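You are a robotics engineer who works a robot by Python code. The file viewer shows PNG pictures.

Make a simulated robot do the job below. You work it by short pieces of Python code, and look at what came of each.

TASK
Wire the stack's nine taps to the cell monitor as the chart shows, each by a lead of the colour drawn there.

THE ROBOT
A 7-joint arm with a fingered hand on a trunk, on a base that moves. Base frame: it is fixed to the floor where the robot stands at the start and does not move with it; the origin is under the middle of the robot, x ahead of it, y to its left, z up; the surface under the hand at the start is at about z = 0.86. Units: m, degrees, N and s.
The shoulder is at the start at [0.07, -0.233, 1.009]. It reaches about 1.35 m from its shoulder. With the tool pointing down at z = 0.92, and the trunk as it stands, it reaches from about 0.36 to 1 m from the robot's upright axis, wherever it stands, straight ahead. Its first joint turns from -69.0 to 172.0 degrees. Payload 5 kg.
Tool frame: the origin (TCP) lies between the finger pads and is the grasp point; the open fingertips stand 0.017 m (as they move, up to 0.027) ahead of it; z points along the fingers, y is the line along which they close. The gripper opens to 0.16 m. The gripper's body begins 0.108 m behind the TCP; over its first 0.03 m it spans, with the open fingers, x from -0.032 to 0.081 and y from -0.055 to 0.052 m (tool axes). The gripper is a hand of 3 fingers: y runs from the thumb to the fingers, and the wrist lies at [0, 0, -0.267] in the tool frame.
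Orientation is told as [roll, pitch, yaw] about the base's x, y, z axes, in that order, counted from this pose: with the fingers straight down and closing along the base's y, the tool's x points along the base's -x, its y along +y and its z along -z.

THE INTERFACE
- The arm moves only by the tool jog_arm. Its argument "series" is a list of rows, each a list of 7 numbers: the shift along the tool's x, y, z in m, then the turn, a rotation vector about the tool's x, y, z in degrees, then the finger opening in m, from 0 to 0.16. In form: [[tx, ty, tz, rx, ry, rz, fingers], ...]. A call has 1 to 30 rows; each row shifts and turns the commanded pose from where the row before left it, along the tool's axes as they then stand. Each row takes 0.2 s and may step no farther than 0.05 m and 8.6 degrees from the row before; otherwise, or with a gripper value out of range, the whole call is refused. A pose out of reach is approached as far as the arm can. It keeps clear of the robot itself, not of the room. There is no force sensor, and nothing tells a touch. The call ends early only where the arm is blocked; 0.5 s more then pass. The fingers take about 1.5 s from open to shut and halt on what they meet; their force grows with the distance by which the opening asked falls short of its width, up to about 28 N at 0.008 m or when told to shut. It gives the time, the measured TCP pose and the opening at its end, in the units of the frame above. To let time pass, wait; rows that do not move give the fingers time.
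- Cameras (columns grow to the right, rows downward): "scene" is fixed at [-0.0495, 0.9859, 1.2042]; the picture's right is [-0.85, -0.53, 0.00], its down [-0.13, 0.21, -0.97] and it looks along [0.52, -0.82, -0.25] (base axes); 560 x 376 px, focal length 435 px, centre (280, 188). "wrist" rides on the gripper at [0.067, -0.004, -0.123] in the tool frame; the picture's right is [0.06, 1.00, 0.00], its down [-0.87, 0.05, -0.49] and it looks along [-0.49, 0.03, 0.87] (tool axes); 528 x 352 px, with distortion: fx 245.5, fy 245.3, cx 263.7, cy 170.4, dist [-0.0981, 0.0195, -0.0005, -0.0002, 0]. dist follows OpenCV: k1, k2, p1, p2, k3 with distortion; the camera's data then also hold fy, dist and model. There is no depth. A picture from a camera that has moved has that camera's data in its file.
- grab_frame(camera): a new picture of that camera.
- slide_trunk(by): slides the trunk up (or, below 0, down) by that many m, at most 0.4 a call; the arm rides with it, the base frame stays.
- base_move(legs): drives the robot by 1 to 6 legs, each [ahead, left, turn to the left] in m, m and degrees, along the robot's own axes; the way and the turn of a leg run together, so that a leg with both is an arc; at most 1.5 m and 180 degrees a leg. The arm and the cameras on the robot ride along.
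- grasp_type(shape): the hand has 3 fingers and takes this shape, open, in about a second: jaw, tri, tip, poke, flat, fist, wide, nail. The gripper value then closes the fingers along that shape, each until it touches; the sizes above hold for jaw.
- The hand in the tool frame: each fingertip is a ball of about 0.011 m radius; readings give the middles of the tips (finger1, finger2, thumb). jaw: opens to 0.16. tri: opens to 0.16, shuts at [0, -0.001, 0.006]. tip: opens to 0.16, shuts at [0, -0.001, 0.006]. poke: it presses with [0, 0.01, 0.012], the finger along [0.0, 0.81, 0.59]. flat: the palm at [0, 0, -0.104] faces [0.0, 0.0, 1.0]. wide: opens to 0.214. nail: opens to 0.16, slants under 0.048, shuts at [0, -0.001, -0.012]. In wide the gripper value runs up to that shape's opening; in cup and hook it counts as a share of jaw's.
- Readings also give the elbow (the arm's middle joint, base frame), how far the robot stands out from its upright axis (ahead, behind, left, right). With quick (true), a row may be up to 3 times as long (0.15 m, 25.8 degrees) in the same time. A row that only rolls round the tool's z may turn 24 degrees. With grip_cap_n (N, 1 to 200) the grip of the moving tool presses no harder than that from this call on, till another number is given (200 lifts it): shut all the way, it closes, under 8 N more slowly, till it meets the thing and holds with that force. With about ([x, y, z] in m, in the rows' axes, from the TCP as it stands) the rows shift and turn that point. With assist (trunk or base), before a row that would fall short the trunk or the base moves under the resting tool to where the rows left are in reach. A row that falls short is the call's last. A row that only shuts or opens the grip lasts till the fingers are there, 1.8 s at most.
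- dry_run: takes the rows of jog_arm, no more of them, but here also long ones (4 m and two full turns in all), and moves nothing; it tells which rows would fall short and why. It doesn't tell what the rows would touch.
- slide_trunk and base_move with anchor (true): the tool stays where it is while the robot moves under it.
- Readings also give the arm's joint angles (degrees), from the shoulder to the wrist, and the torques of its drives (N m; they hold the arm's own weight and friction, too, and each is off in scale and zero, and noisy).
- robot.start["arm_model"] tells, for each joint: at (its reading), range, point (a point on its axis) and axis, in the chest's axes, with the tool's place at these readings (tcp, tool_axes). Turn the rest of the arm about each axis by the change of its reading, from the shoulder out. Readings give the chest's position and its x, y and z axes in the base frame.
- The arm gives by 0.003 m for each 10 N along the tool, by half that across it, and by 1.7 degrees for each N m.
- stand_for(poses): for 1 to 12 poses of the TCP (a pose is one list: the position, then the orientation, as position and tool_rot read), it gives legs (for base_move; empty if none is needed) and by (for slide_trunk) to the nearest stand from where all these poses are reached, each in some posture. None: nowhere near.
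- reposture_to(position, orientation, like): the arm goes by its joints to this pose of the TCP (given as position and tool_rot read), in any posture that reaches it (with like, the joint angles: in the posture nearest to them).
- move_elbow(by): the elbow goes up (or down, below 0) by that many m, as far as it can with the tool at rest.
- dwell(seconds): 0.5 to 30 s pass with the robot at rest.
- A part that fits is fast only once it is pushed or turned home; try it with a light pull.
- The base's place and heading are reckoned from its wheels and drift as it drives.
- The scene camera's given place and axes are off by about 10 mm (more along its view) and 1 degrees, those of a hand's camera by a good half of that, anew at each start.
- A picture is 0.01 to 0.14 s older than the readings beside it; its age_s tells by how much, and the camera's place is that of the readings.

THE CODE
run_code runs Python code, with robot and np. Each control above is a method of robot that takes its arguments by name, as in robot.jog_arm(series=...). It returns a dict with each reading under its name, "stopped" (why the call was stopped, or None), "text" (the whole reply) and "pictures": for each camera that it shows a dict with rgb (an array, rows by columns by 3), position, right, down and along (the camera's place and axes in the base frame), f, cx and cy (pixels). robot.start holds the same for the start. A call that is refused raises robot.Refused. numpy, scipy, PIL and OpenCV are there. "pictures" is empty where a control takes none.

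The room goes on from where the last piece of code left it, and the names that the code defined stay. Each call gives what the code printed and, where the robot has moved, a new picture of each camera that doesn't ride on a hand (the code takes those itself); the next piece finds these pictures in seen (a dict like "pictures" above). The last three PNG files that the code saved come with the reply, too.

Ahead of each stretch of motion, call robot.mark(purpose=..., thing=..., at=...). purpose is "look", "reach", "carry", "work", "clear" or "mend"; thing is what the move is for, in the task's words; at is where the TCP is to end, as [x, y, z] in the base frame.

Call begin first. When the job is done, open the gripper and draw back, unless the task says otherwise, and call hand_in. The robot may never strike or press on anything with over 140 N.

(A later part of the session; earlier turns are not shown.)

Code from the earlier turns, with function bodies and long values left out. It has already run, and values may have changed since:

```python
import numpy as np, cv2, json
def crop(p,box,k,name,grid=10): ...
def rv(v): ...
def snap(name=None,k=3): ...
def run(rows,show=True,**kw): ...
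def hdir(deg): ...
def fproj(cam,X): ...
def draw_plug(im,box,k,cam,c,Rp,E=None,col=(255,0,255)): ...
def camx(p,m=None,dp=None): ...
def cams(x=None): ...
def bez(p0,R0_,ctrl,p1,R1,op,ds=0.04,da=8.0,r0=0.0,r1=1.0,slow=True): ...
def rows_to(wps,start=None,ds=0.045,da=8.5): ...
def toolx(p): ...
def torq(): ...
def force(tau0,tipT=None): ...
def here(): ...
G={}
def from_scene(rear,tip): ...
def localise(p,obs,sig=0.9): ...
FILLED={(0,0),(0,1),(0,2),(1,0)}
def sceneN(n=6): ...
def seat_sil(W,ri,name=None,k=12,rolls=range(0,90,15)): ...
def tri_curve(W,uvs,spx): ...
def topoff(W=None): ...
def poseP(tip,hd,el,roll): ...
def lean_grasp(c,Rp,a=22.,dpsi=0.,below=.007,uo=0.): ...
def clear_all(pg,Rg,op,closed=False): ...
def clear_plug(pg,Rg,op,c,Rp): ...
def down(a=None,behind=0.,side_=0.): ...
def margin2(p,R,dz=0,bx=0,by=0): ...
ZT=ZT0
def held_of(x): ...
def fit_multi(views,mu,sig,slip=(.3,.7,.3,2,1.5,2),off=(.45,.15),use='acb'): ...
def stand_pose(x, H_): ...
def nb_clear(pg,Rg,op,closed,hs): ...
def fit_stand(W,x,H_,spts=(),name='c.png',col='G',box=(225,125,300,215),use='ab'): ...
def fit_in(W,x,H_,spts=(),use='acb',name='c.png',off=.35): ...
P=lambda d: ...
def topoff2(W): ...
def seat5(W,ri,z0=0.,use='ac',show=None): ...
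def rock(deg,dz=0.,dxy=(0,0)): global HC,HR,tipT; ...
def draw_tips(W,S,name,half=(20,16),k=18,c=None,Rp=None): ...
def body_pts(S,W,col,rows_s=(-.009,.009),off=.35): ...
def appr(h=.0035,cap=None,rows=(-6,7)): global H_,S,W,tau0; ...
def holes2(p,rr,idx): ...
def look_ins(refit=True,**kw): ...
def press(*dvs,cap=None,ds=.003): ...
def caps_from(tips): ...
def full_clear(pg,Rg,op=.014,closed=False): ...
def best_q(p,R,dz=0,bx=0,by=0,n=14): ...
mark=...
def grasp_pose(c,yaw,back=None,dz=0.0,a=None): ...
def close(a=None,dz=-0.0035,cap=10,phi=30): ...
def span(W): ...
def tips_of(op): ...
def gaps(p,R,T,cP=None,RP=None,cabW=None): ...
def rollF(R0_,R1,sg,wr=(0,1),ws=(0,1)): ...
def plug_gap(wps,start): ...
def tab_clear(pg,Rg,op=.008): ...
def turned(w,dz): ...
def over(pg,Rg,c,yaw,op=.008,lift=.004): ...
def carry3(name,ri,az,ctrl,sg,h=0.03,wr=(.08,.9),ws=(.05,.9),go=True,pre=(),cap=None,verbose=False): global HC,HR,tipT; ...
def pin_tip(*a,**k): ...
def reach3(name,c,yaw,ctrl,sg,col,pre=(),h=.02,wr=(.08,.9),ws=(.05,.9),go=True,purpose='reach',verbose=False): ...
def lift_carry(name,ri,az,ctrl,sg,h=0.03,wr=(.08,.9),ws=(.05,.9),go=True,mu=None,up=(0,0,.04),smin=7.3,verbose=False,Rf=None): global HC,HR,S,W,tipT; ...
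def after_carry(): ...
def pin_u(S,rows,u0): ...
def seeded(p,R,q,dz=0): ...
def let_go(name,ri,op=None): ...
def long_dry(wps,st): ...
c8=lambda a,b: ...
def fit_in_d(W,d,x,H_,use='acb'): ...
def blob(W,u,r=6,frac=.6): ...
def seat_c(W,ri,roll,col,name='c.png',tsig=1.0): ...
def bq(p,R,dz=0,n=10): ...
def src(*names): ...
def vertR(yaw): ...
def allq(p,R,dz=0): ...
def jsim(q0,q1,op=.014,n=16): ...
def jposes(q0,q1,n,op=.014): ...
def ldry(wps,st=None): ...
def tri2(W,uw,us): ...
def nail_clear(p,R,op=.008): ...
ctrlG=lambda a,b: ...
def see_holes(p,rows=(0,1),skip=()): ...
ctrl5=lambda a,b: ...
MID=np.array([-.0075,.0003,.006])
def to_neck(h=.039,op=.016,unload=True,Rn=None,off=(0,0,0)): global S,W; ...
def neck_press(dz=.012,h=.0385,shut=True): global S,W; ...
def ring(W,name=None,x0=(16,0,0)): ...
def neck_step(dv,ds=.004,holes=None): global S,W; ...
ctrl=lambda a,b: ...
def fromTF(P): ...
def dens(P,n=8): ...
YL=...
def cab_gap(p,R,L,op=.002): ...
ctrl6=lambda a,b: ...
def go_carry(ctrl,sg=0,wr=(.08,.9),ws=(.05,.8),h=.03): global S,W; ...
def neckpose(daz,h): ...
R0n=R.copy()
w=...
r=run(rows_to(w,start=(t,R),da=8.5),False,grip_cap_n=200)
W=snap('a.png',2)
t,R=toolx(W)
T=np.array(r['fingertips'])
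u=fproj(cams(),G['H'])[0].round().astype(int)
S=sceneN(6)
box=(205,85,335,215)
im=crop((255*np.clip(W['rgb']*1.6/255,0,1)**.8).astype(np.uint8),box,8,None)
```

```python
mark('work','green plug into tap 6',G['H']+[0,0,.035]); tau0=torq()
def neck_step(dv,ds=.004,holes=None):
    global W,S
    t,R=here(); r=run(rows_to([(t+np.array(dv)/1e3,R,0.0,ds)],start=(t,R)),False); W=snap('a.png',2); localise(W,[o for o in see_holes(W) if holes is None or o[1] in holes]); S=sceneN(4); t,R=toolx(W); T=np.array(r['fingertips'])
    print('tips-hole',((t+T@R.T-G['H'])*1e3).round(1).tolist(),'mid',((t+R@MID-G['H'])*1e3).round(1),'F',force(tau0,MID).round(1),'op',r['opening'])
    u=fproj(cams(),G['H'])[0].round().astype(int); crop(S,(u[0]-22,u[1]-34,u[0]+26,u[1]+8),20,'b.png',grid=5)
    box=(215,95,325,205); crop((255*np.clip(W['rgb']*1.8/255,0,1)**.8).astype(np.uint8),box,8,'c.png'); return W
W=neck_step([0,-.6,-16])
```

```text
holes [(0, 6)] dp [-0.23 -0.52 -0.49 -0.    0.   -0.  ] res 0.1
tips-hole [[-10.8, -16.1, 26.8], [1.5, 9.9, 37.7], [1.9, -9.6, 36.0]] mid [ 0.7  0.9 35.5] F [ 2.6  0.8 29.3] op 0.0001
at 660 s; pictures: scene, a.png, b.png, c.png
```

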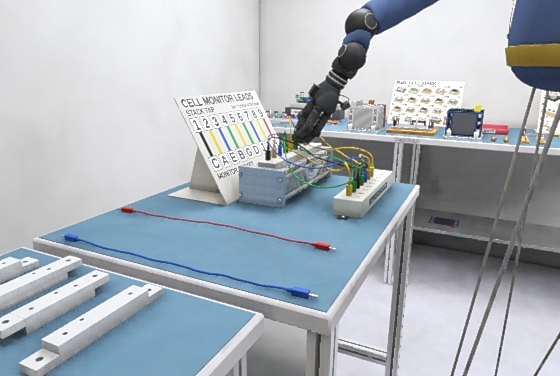

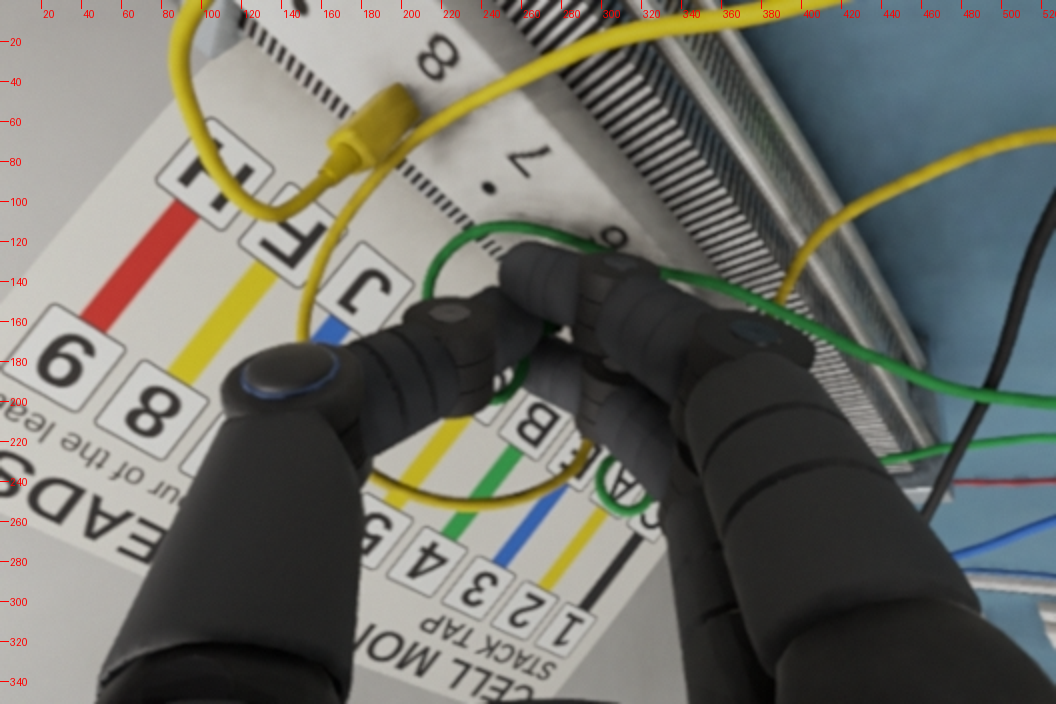

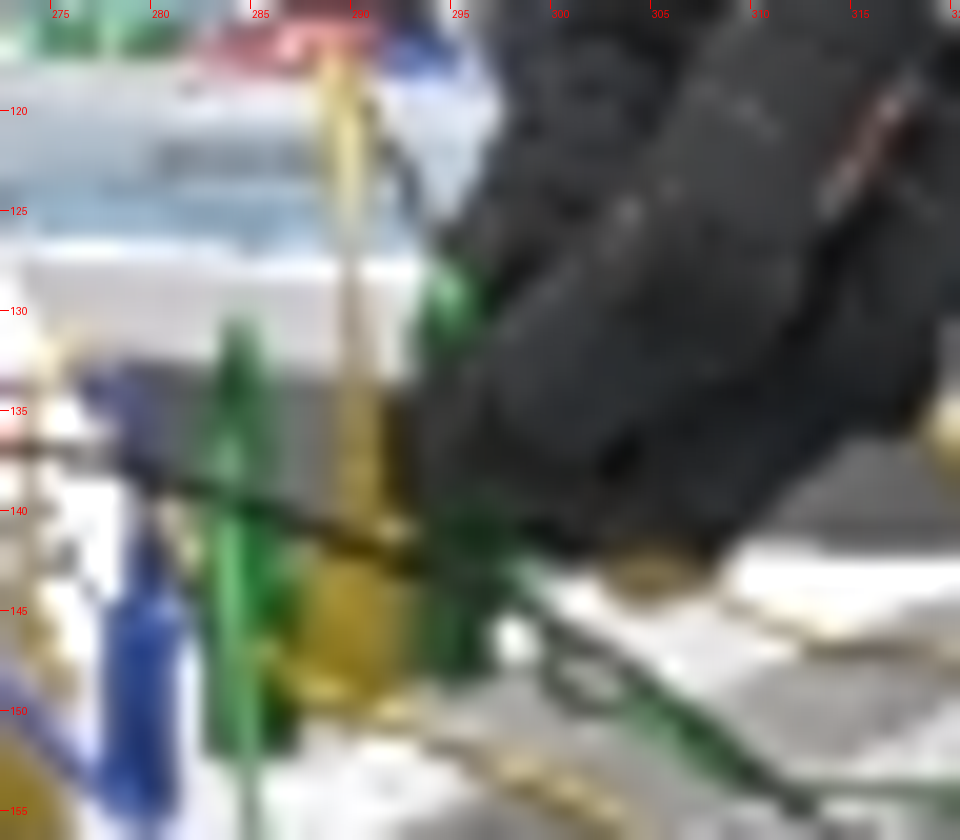

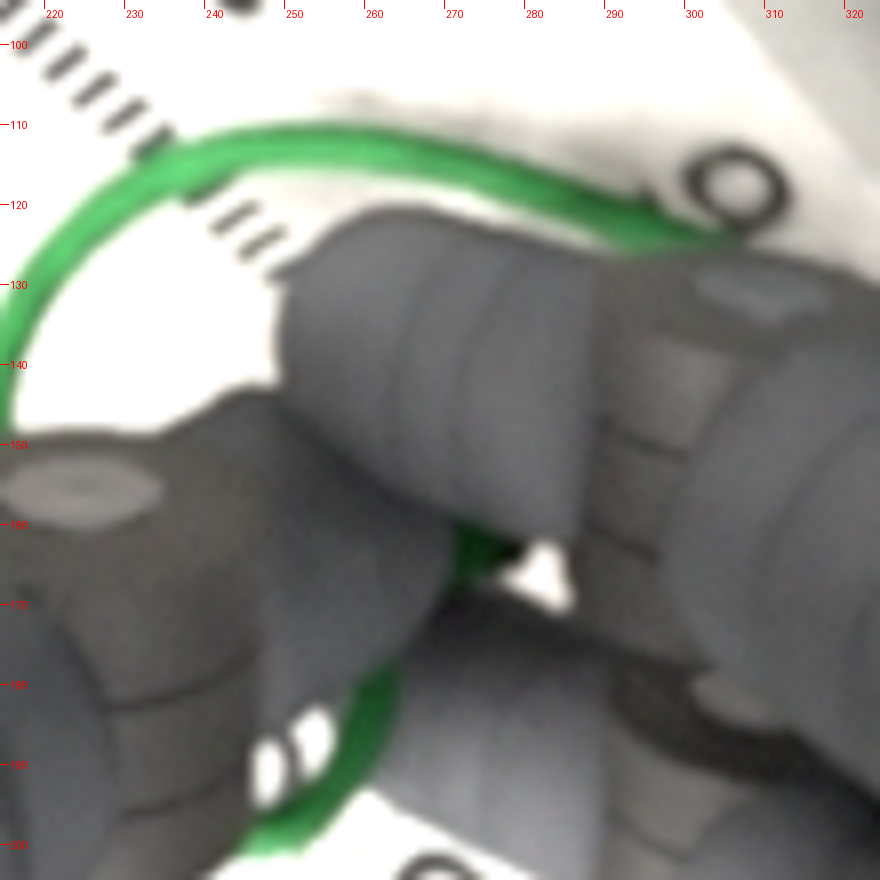

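```python
t,R=here(); m=t+R@MID; m[:2]=.5*m[:2]+.5*G['H'][:2]; w=[]
for a,dz in((0,.004),(5,.0065),(13,.0065),(21,.0065),(29,.0065),(37,.0065),(44,.0065)):
    Rn=rv([0,0,np.radians(a)])@R; w.append((m+[0,0,dz]-Rn@MID,Rn,0.0))
r=run(rows_to(w,start=(t,R),da=8.5),False); W=snap(); localise(W,see_holes(W)); t,R=toolx(W); print('mid',((t+R@MID-G['H'])*1e3).round(1)); G['az']=-118; tq=torq(); crop(W,(0,0,528,352),2,'a.png',grid=20)
S=sceneN(4); u=fproj(cams(),G['H'])[0].round().astype(int); crop(S,(u[0]-22,u[1]-34,u[0]+26,u[1]+8),20,'b.png',grid=5)
```

```text
holes [(0, 6)] dp [ 0.4  -0.09 -0.22 -0.   -0.    0.  ] res 0.1
mid [ 1.9  1.  34.5]
at 662 s; pictures: scene, a.png, b.png
```

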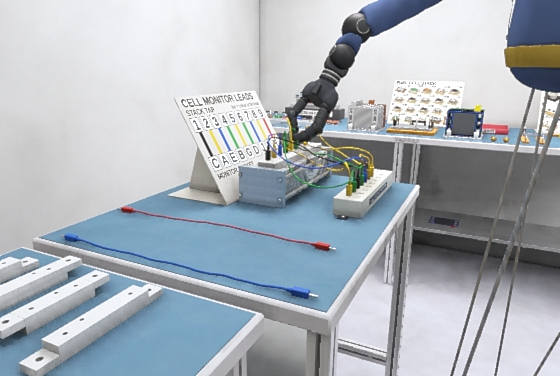

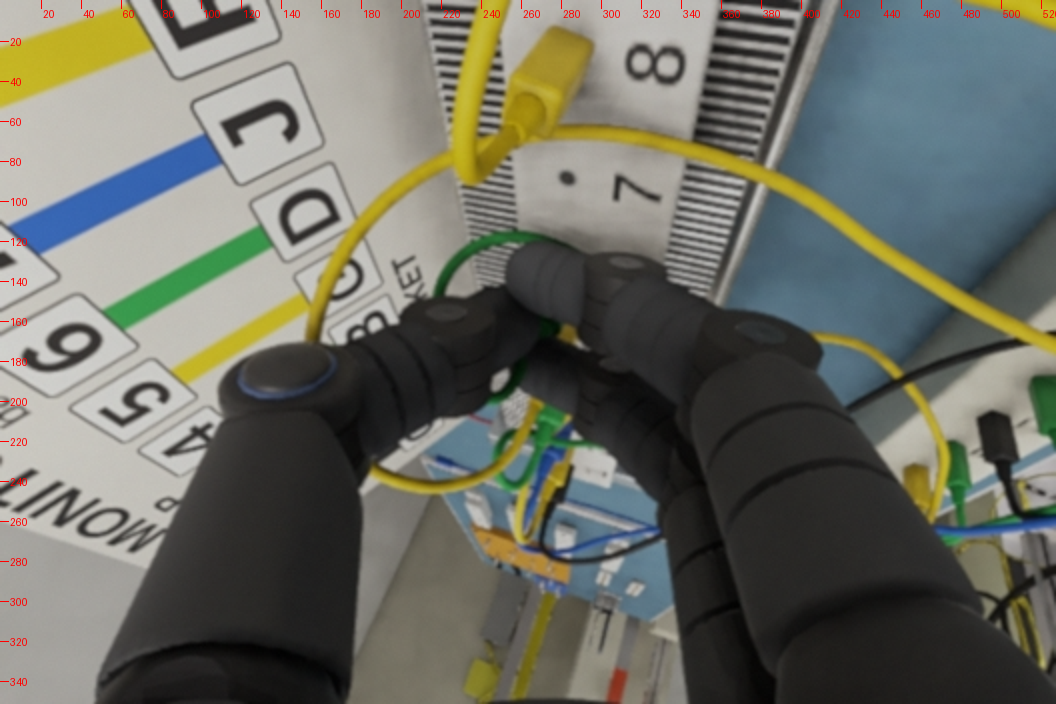

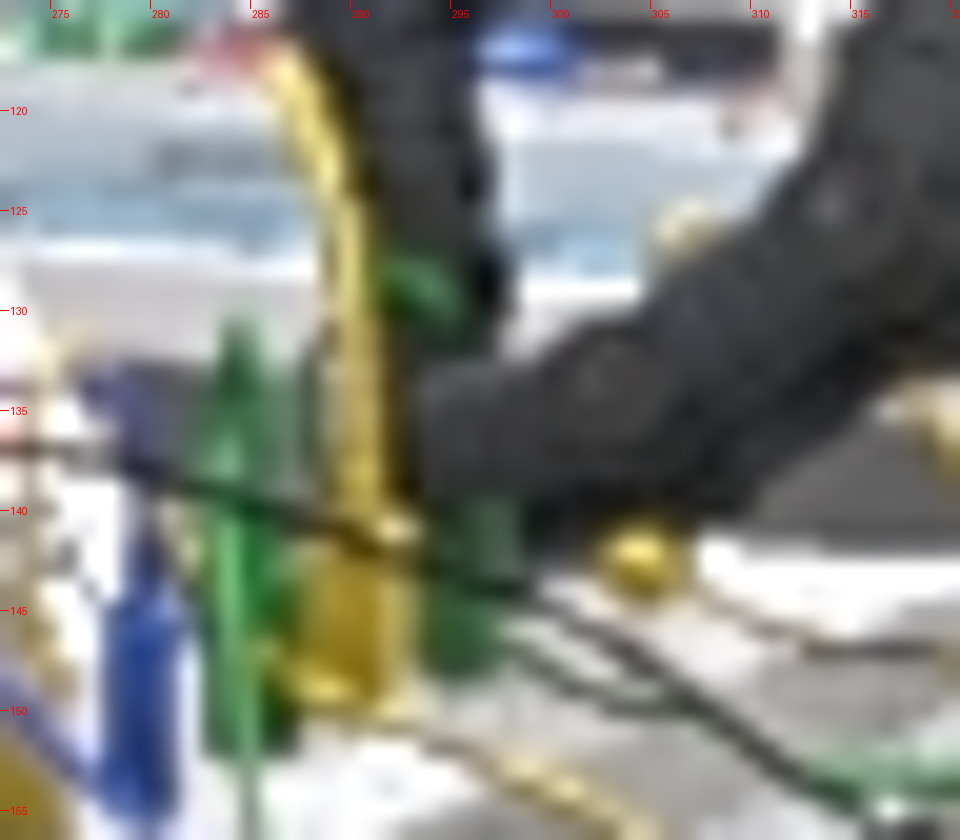

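```python
mark('work','light pull on the green plug in tap 6',G['H']+[0,0,.037]); tau0=tq; W=neck_step([-.8,-.4,4.3],ds=.005); tp=torq()
```

```text
holes [(0, 6)] dp [ 0.76  0.58  0.38  0.   -0.    0.  ] res 0.1
tips-hole [[2.7, -20.3, 25.8], [-2.6, 7.1, 37.1], [10.5, -6.9, 36.5]] mid [ 1.1  0.5 35.3] F [-0.4  1.9 -8.5] op 0.0001
at 662 s; pictures: scene, a.png, b.png, c.png
```

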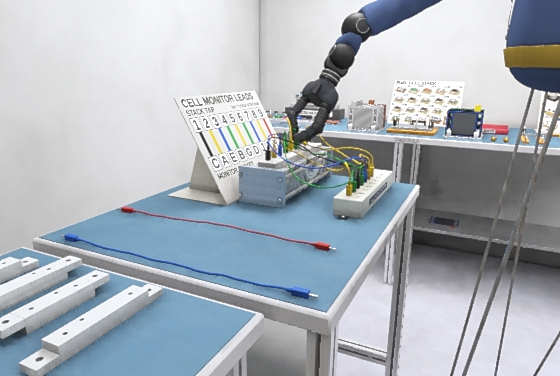

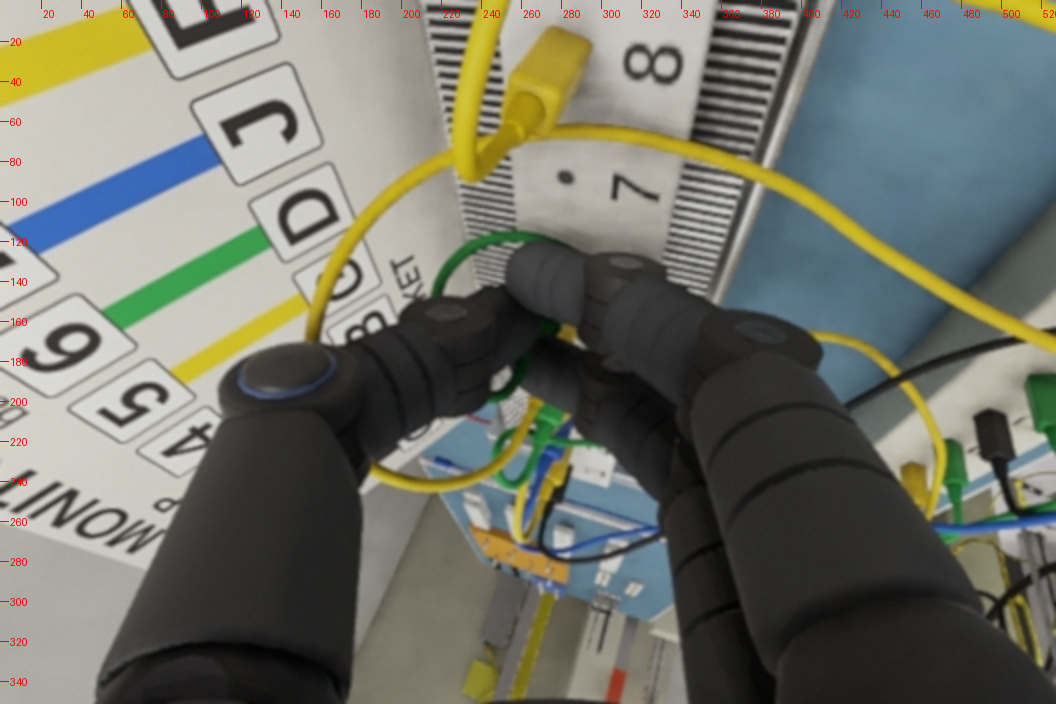

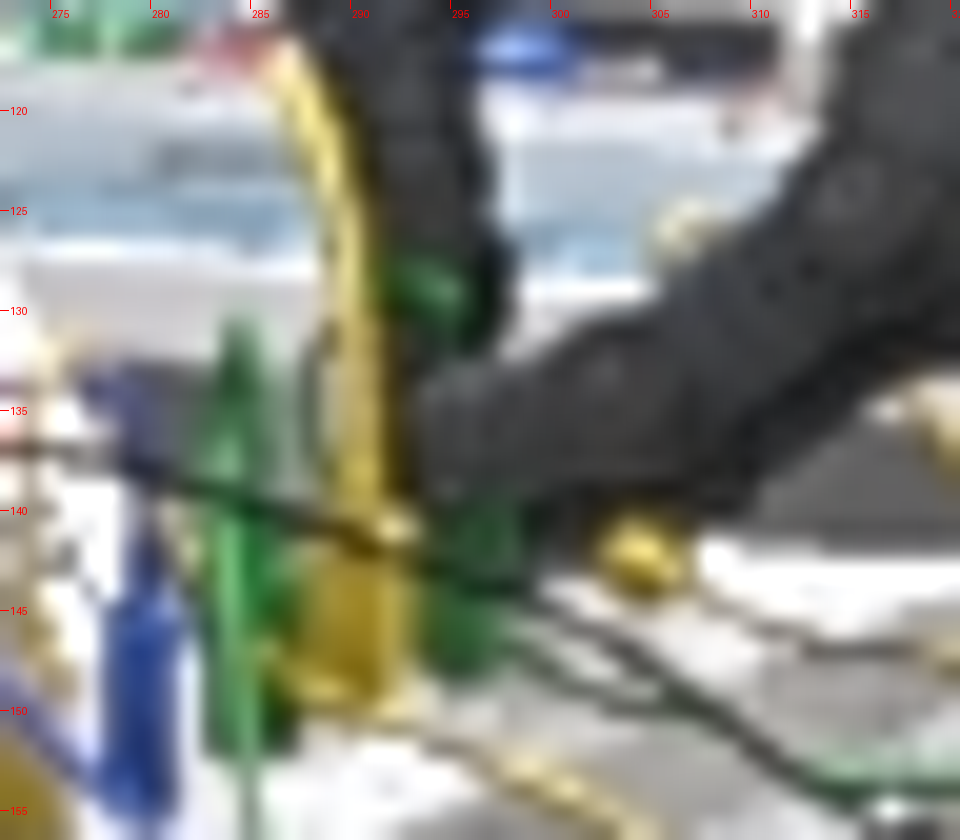

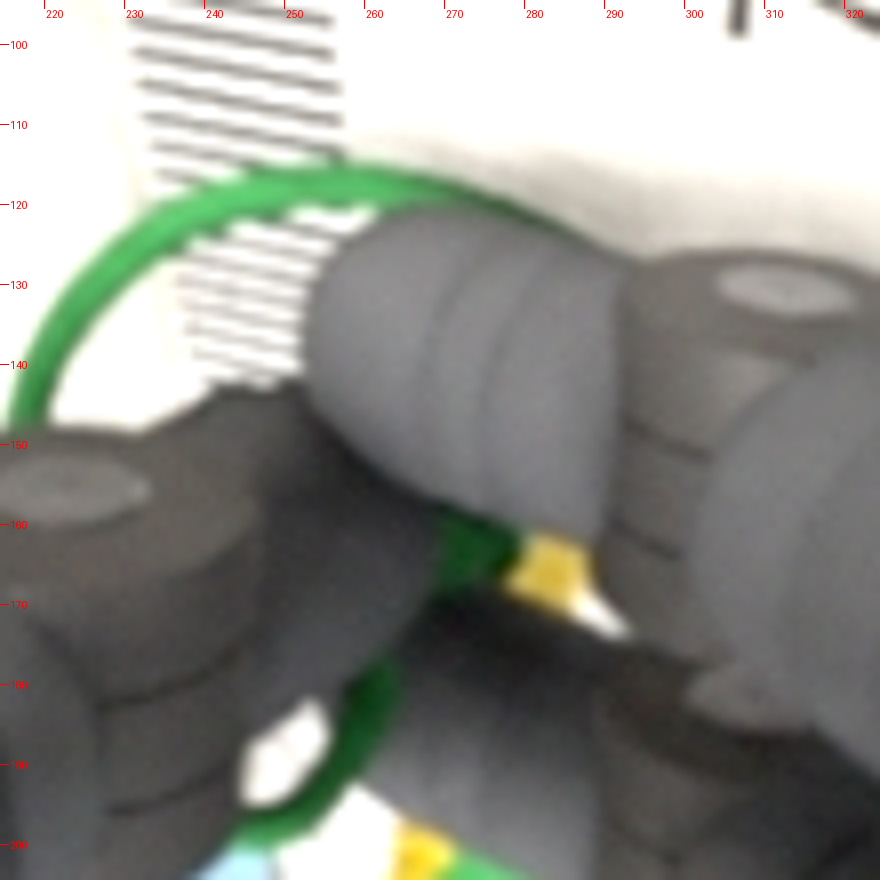

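```python
def let_go2(name,ri,back=.02,up=.036,op=.017):
    global W,S
    FILLED.add(ri); t,R=here(); ud=hdir(G['az']); pre=[(t-[0,0,.001],R,op)]+bez(t,R,[t+ud*back*.45+[0,0,up/3]],t+ud*back+[0,0,up],R,op,ds=.03,slow=False)
    mark('clear',name,pre[-1][0]); run(rows_to(pre,start=(t,R)),False,grip_cap_n=200); W=snap('b.png',2); G['Wrel']=W; localise(W,see_holes(W)); S=sceneN(4); crop(S,(250,95,400,200),9,'a.png')
    try: return seat_sil(W,ri,'c.png')
    except Exception as e: print('seat_sil',e)
x=let_go2('green plug in tap 6',(0,5)); x8=seat_sil(W,(0,7),None)
```

```text
holes [(0, 6)] dp [-0.82  0.55 -0.01  0.    0.01 -0.  ] res 0.1
(0, 5) z 0.38 roll 15 tilt 0.2 1.0 bias -0.18 n 30 score 0.19
(0, 7) z -0.11 roll -10 tilt 0.3 -0.6 bias -0.03 n 39 score 0.24
at 664 s; pictures: scene, b.png, a.png, c.png
```

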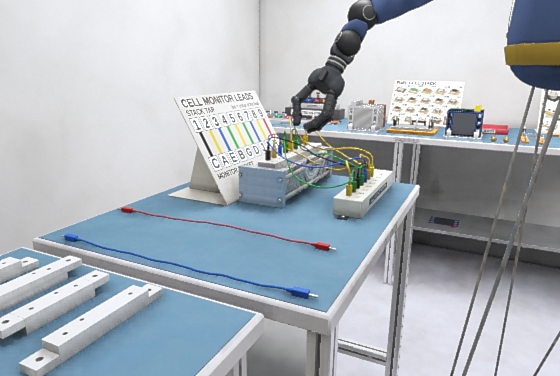

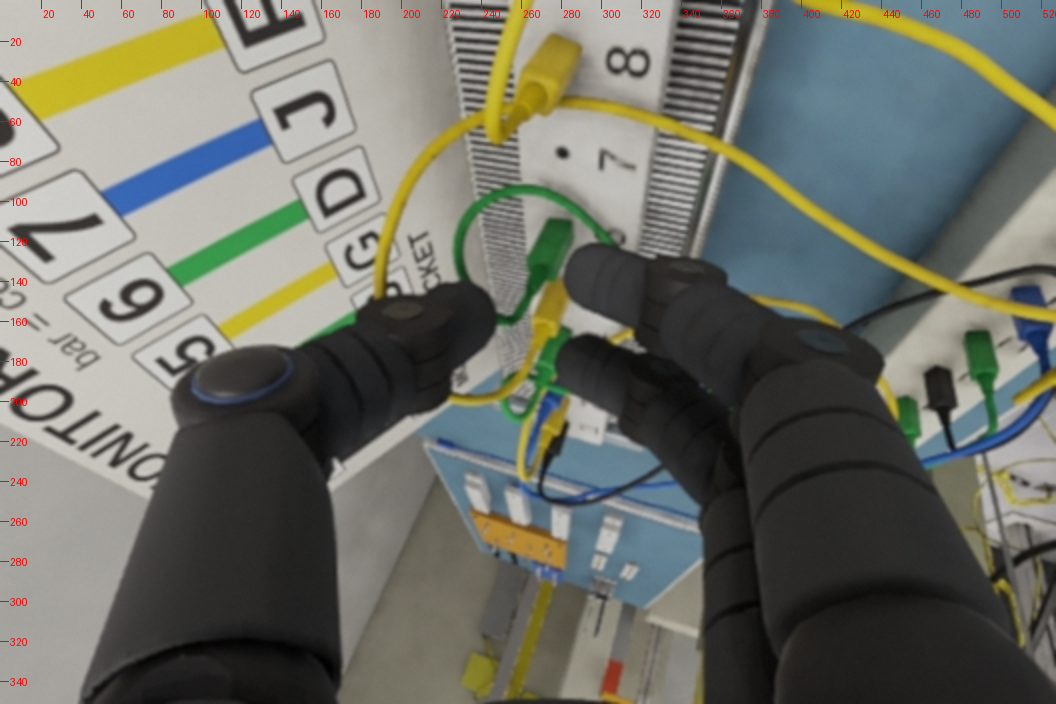

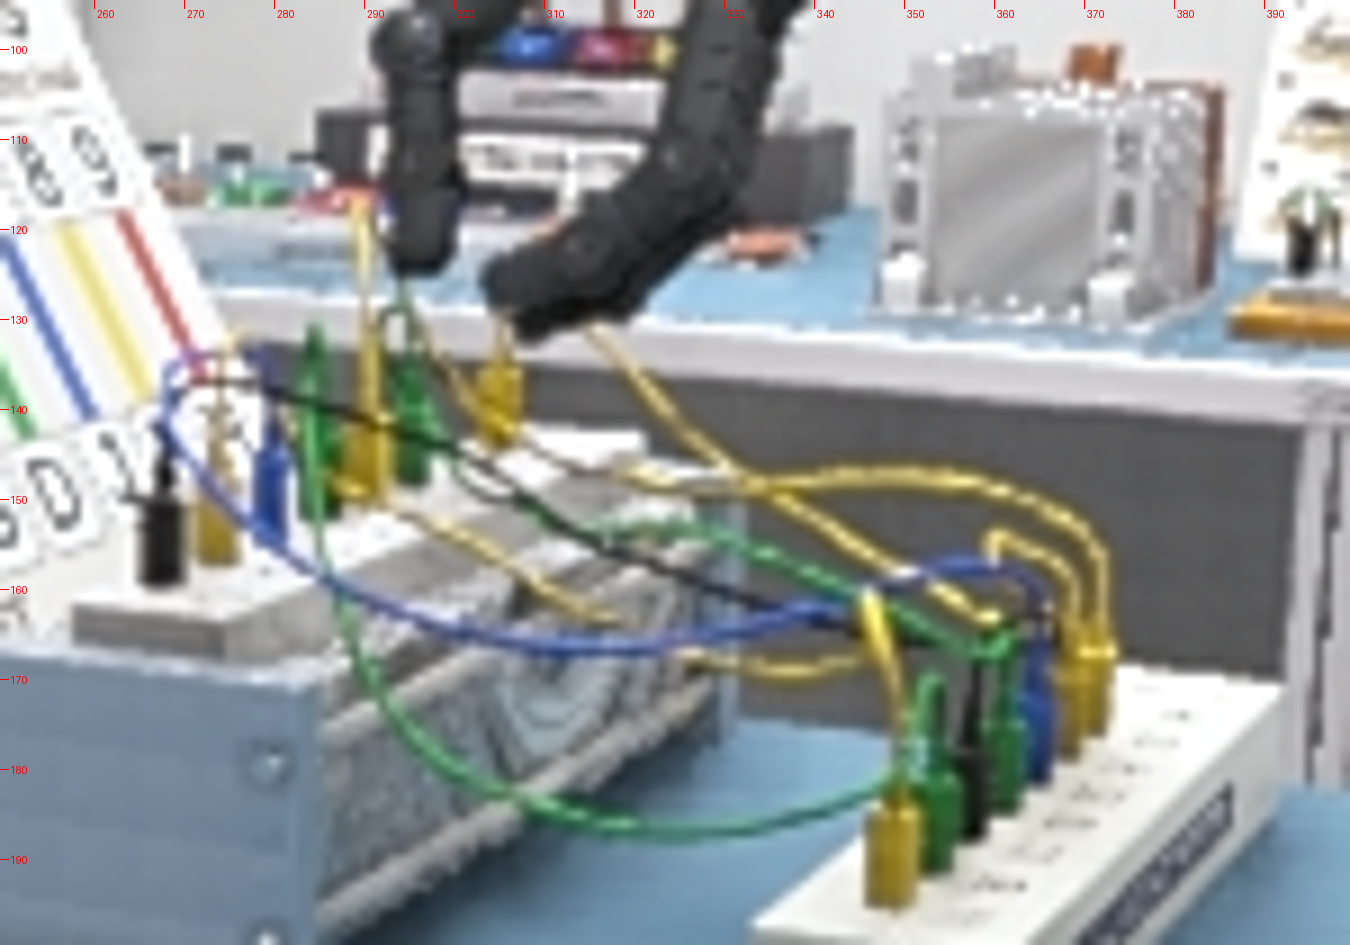

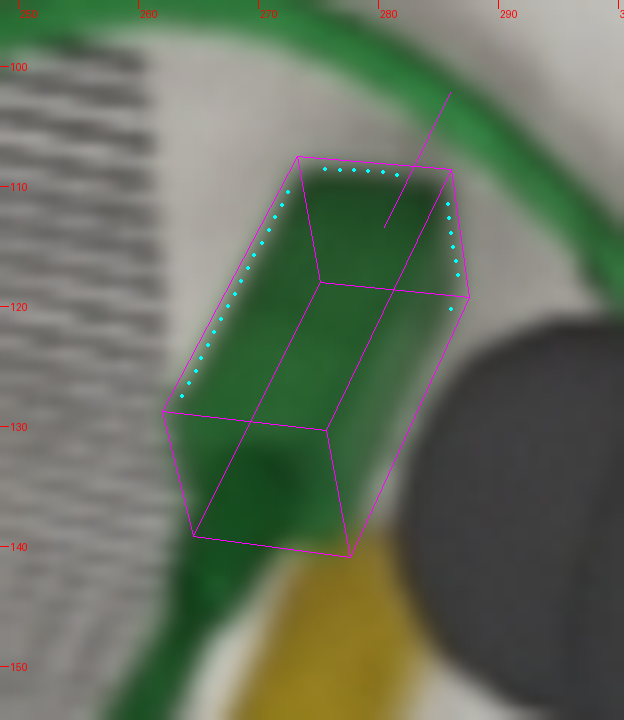

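```python
G['dyaw']=0
for y in(.24,.2,.16,.12,.06,0):
    xe=.21-(y-.2)*.125
    for dx in(.02,.035,.05,.065,.08):
        o=[]
        for yaw in(70,80,90,100,110):
            p_,R_=grasp_pose(np.array([xe+dx,y]),yaw); fc=full_clear(p_,R_); o.append(min(fc['mon'],fc['plugs']))
        print(y,round(xe+dx,3),o,'dist H %.3f J %.3f'%(np.hypot(xe+dx-.369,y+.195),np.hypot(xe+dx-.373,y+.23)))
for c,yaw in(([.25,.16],80),([.25,.16],90),([.25,.16],100),([.25,.1],85)): print(c,yaw,[bq(*grasp_pose(np.array(c),yaw),dz) for dz in(0,-.1)])
```

```text
0.24 0.225 [82, 61, 44, 34, 10] dist H 0.458 J 0.493
0.24 0.24 [68, 49, 35, 24, -1] dist H 0.454 J 0.488
0.24 0.255 [56, 38, 29, 13, -11] dist H 0.450 J 0.485
0.24 0.27 [44, 29, 20, 1, -16] dist H 0.446 J 0.481
0.24 0.285 [34, 25, 14, -9, -16] dist H 0.443 J 0.478
0.2 0.23 [52, 46, 33, 18, 10] dist H 0.419 J 0.453
0.2 0.245 [42, 39, 22, 14, -2] dist H 0.414 J 0.449
0.2 0.26 [35, 28, 15, 10, -11] dist H 0.410 J 0.445
0.2 0.275 [31, 18, 11, 0, -16] dist H 0.406 J 0.441
0.2 0.29 [21, 12, 2, -10, -27] dist H 0.403 J 0.438
0.16 0.235 [25, 20, 14, 15, 9] dist H 0.379 J 0.414
0.16 0.25 [14, 10, 8, 13, -3] dist H 0.374 J 0.409
0.16 0.265 [6, 5, 7, 5, -13] dist H 0.370 J 0.405
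0.16 0.28 [3, 5, 6, -9, -26] dist H 0.366 J 0.401
0.16 0.295 [3, 4, -4, -24, -31] dist H 0.363 J 0.398
0.12 0.24 [7, -1, -4, -3, 0] dist H 0.340 J 0.374
0.12 0.255 [-7, -11, -6, -3, -2] dist H 0.335 J 0.369
0.12 0.27 [-15, -12, -7, -6, -14] dist H 0.330 J 0.365
0.12 0.285 [-15, -12, -12, -15, -28] dist H 0.326 J 0.361
0.12 0.3 [-15, -15, -15, -23, -33] dist H 0.322 J 0.358
0.06 0.247 [7, -1, -7, -11, -13] dist H 0.282 J 0.316
0.06 0.262 [-7, -13, -17, -19, -20] dist H 0.276 J 0.310
0.06 0.277 [-19, -22, -26, -26, -27] dist H 0.271 J 0.305
0.06 0.292 [-30, -32, -32, -34, -34] dist H 0.266 J 0.301
0.06 0.307 [-37, -40, -40, -37, -35] dist H 0.262 J 0.297
0 0.255 [6, -2, -8, -12, -14] dist H 0.226 J 0.259
0 0.27 [-8, -14, -17, -19, -21] dist H 0.219 J 0.252
0 0.285 [-19, -22, -26, -26, -28] dist H 0.212 J 0.246
0 0.3 [-30, -32, -33, -35, -35] dist H 0.207 J 0.241
0 0.315 [-37, -40, -40, -40, -41] dist H 0.202 J 0.237
[0.25, 0.16] 80 [(21, [30, 57, -91, 123, -6, -5, 89]), (11, [36, 62, -90, 133, -10, -11, 96])]
[0.25, 0.16] 90 [(24, [36, 56, -91, 120, -16, 2, 89]), (14, [42, 61, -90, 130, -19, -2, 96])]
[0.25, 0.16] 100 [(28, [41, 54, -93, 116, -24, 9, 87]), (18, [47, 58, -91, 126, -27, 6, 95])]
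[0.25, 0.1] 85 [(23, [34, 63, -92, 121, -11, 4, 88]), (13, [40, 68, -91, 131, -14, 1, 95])]
at 664 s; pictures: none, as the robot has not moved
```

```python
S=sceneN(4); crop(S,(50,195,150,250),14,'a.png')
cRf,yRf=np.array([.792,.349,ZT+.0057]),11; cBf,yBf=from_scene((78,238),(62,235.3)); print(cBf,yBf)
for c,yaw in((cRf,yRf),(cBf,8)):
    p_,R_=grasp_pose(c,yaw)
    for dz in (0,-.08,-.14,-.19):
        b=max([seeded(p_,R_,q,dz) for q in ([80,-10,-125,85,-75,-50,-80],[70,0,-110,90,-70,-70,-110],[90,-15,-140,90,-70,-30,-70],[90,0,-130,90,-40,-60,-130],[70,-5,-110,70,-40,-60,-130])],key=lambda o:o[0]-o[2]*1e3); print(c[:2].round(2),dz,b)
```

```text
len 0.0413
[0.7342 0.524  0.8663] 12.917734130640504
[0.79 0.35] 0 (8, [81, -5, -139, 75, -17, -54, -150], np.float64(0.0), array([ 0.47, -0.  ,  1.41]))
[0.79 0.35] -0.08 (12, [87, -3, -135, 82, -24, -55, -148], np.float64(0.0), array([ 0.48, -0.03,  1.39]))
[0.79 0.35] -0.14 (17, [91, 0, -130, 87, -29, -56, -146], np.float64(0.0), array([ 0.48, -0.05,  1.36]))
[0.79 0.35] -0.19 (21, [93, 2, -126, 90, -34, -55, -145], np.float64(0.0), array([ 0.48, -0.07,  1.34]))
[0.73 0.52] 0 (5, [73, -18, -129, 61, -31, -57, -148], np.float64(0.0), array([0.42, 0.12, 1.34]))
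[0.73 0.52] -0.08 (7, [79, -16, -124, 68, -41, -59, -142], np.float64(0.0), array([0.44, 0.11, 1.32]))
[0.73 0.52] -0.14 (9, [81, -14, -117, 73, -47, -60, -142], np.float64(0.0), array([0.45, 0.09, 1.28]))
[0.73 0.52] -0.19 (10, [85, -13, -114, 76, -53, -60, -138], np.float64(0.0), array([0.46, 0.08, 1.26]))
at 664 s; pictures: a.png
```

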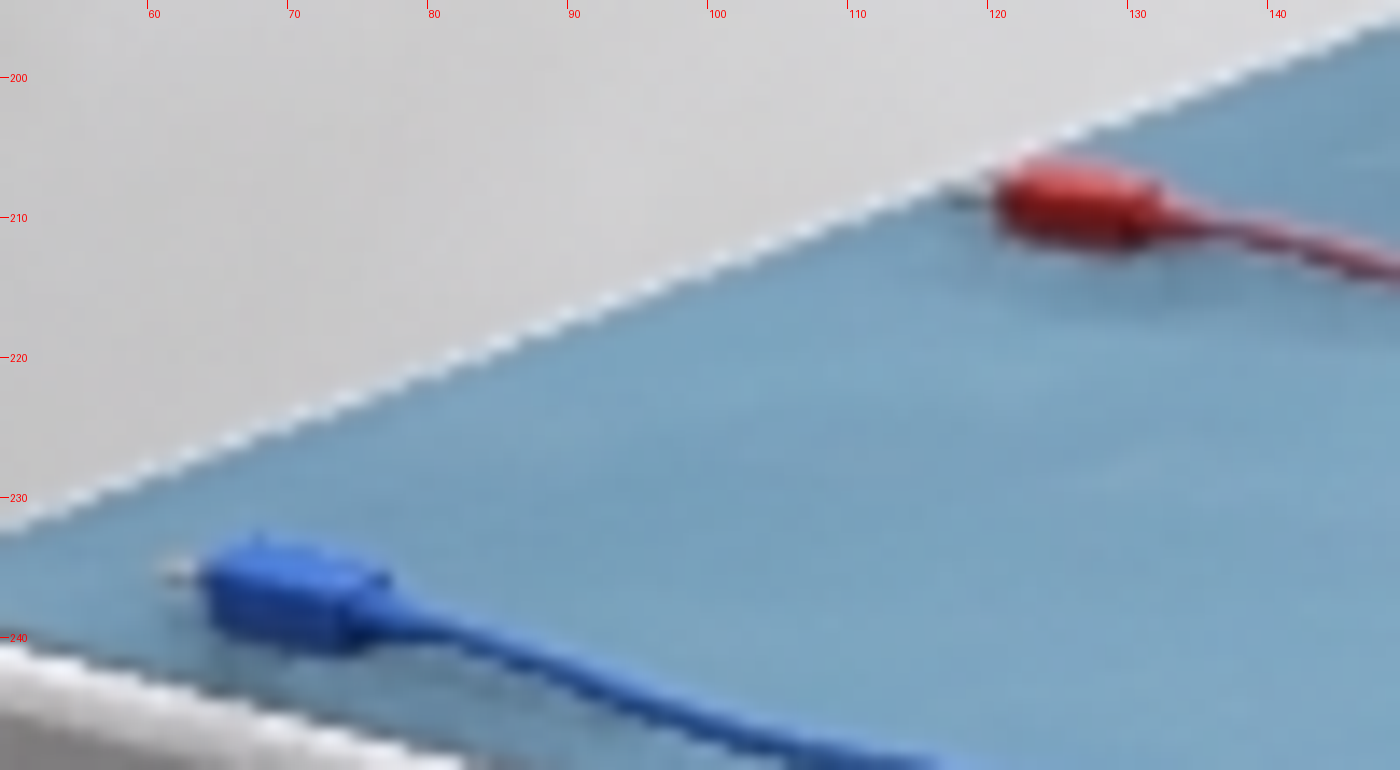

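```python
ctrlR=lambda a,b:[a+[-.01,-.05,.15],np.array([.46,.26,1.24]),b+[-.13,.04,.17]]
reach3('x',cRf,yRf,ctrlR,-1,'R',wr=(.1,.9),ws=(.3,.95),go=False,verbose=True,h=.022)
```

```text
{'stack': (0.066, 'f1'), 'mon': (0.186, 'f1P'), 'chart': (0.089, 'f2P'), 'table': (0.022, 'thP')} ik 0.0 [  83.   -5. -138.   78.  -20.  -56. -149.]
plug gap (0.045, 0) at grasp {'stack': 130, 'mon': 247, 'chart': 95, 'plugs': 159}
23 every row is in reach
[ 0.57 -0.13  1.06] [  95.   65. -116.  115.  -38.   -1.  -49.] el [ 0.19 -0.57  1.52] 0.0
[ 0.56 -0.12  1.1 ] [  95.   66. -112.  117.  -43.   -1.  -46.] el [ 0.18 -0.58  1.53] 0.0
[ 0.55 -0.09  1.13] [  96.   64. -109.  120.  -45.   -2.  -47.] el [ 0.19 -0.57  1.53] 0.0
[ 0.55 -0.06  1.14] [  95.   62. -107.  122.  -47.   -4.  -51.] el [ 0.21 -0.56  1.53] 0.0
[ 0.55 -0.02  1.15] [  95.   60. -105.  123.  -48.   -5.  -55.] el [ 0.23 -0.55  1.53] 0.0
[0.54 0.01 1.16] [  95.   56. -103.  124.  -49.   -7.  -59.] el [ 0.26 -0.53  1.54] 0.0
[0.54 0.05 1.16] [  94.   53. -102.  125.  -50.  -10.  -64.] el [ 0.29 -0.51  1.53] 0.0
[0.54 0.08 1.16] [  93.   49. -101.  126.  -50.  -16.  -68.] el [ 0.31 -0.48  1.53] 0.0
[0.55 0.12 1.16] [  92.   45. -101.  126.  -51.  -22.  -72.] el [ 0.34 -0.45  1.53] 0.0
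[0.55 0.15 1.16] [  91.   41. -101.  126.  -51.  -27.  -77.] el [ 0.37 -0.42  1.52] 0.0
[0.56 0.18 1.15] [  90.   36. -101.  125.  -52.  -33.  -82.] el [ 0.39 -0.38  1.51] 0.0
[0.57 0.21 1.14] [  89.   32. -102.  123.  -52.  -38.  -87.] el [ 0.41 -0.35  1.5 ] 0.0
[0.58 0.24 1.12] [  88.   28. -103.  120.  -52.  -43.  -94.] el [ 0.43 -0.31  1.49] 0.0
[0.59 0.27 1.11] [  87.   24. -104.  117.  -51.  -47. -101.] el [ 0.45 -0.28  1.48] 0.0
[0.61 0.29 1.09] [  85.   21. -106.  114.  -49.  -51. -109.] el [ 0.46 -0.25  1.47] 0.0
[0.63 0.31 1.07] [  85.   17. -108.  110.  -46.  -54. -118.] el [ 0.46 -0.21  1.46] 0.0
[0.65 0.33 1.05] [  85.   14. -112.  106.  -41.  -56. -127.] el [ 0.47 -0.18  1.45] 0.0
[0.67 0.34 1.02] [  85.   10. -116.  102.  -36.  -57. -134.] el [ 0.48 -0.15  1.46] 0.0
[0.69 0.35 1.  ] [  86.    6. -122.   97.  -32.  -58. -141.] el [ 0.48 -0.11  1.46] 0.0
[0.71 0.36 0.97] [  87.    2. -128.   92.  -29.  -58. -145.] el [ 0.48 -0.07  1.46] 0.0
[0.73 0.36 0.94] [  86.   -2. -133.   87.  -26.  -59. -147.] el [ 0.48 -0.04  1.45] 0.0
[0.76 0.36 0.91] [  84.   -4. -136.   81.  -22.  -58. -148.] el [ 0.47 -0.02  1.43] 0.0
[0.77 0.36 0.9 ] [  83.   -5. -138.   78.  -19.  -56. -149.] el [ 0.47 -0.01  1.42] 0.0
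at 664 s; pictures: scene
```

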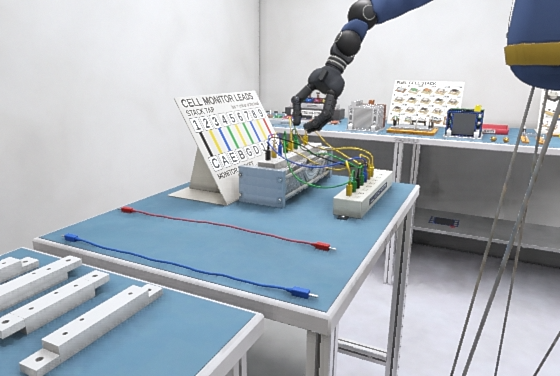

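```python
G['notip']=True; W=reach3('far plug of the red lead',cRf,yRf,ctrlR,-1,'R',wr=(.1,.9),ws=(.3,.95),h=.022); S=sceneN(2); crop(S,(250,95,400,200),9,'c.png')
```

```text
{'stack': (0.066, 'f1'), 'mon': (0.186, 'f1P'), 'chart': (0.089, 'f2P'), 'table': (0.022, 'thP')} ik 0.0 [  83.   -5. -138.   78.  -20.  -56. -149.]
plug gap (0.045, 0) at grasp {'stack': 130, 'mon': 247, 'chart': 95, 'plugs': 159}
23 every row is in reach
t 669.3 stop None p [0.7712, 0.3565, 0.8965] rot [43.8, 47.9, -116.6] op 0.0132 q [85.2, -7.0, -141.6, 78.9, -21.2, -55.6, -142.4]
plug [0.7894 0.3479 0.8663] 11.9 69 rms 0.23 tip None
at 669 s; pictures: scene, b.png, a.png, c.png
```

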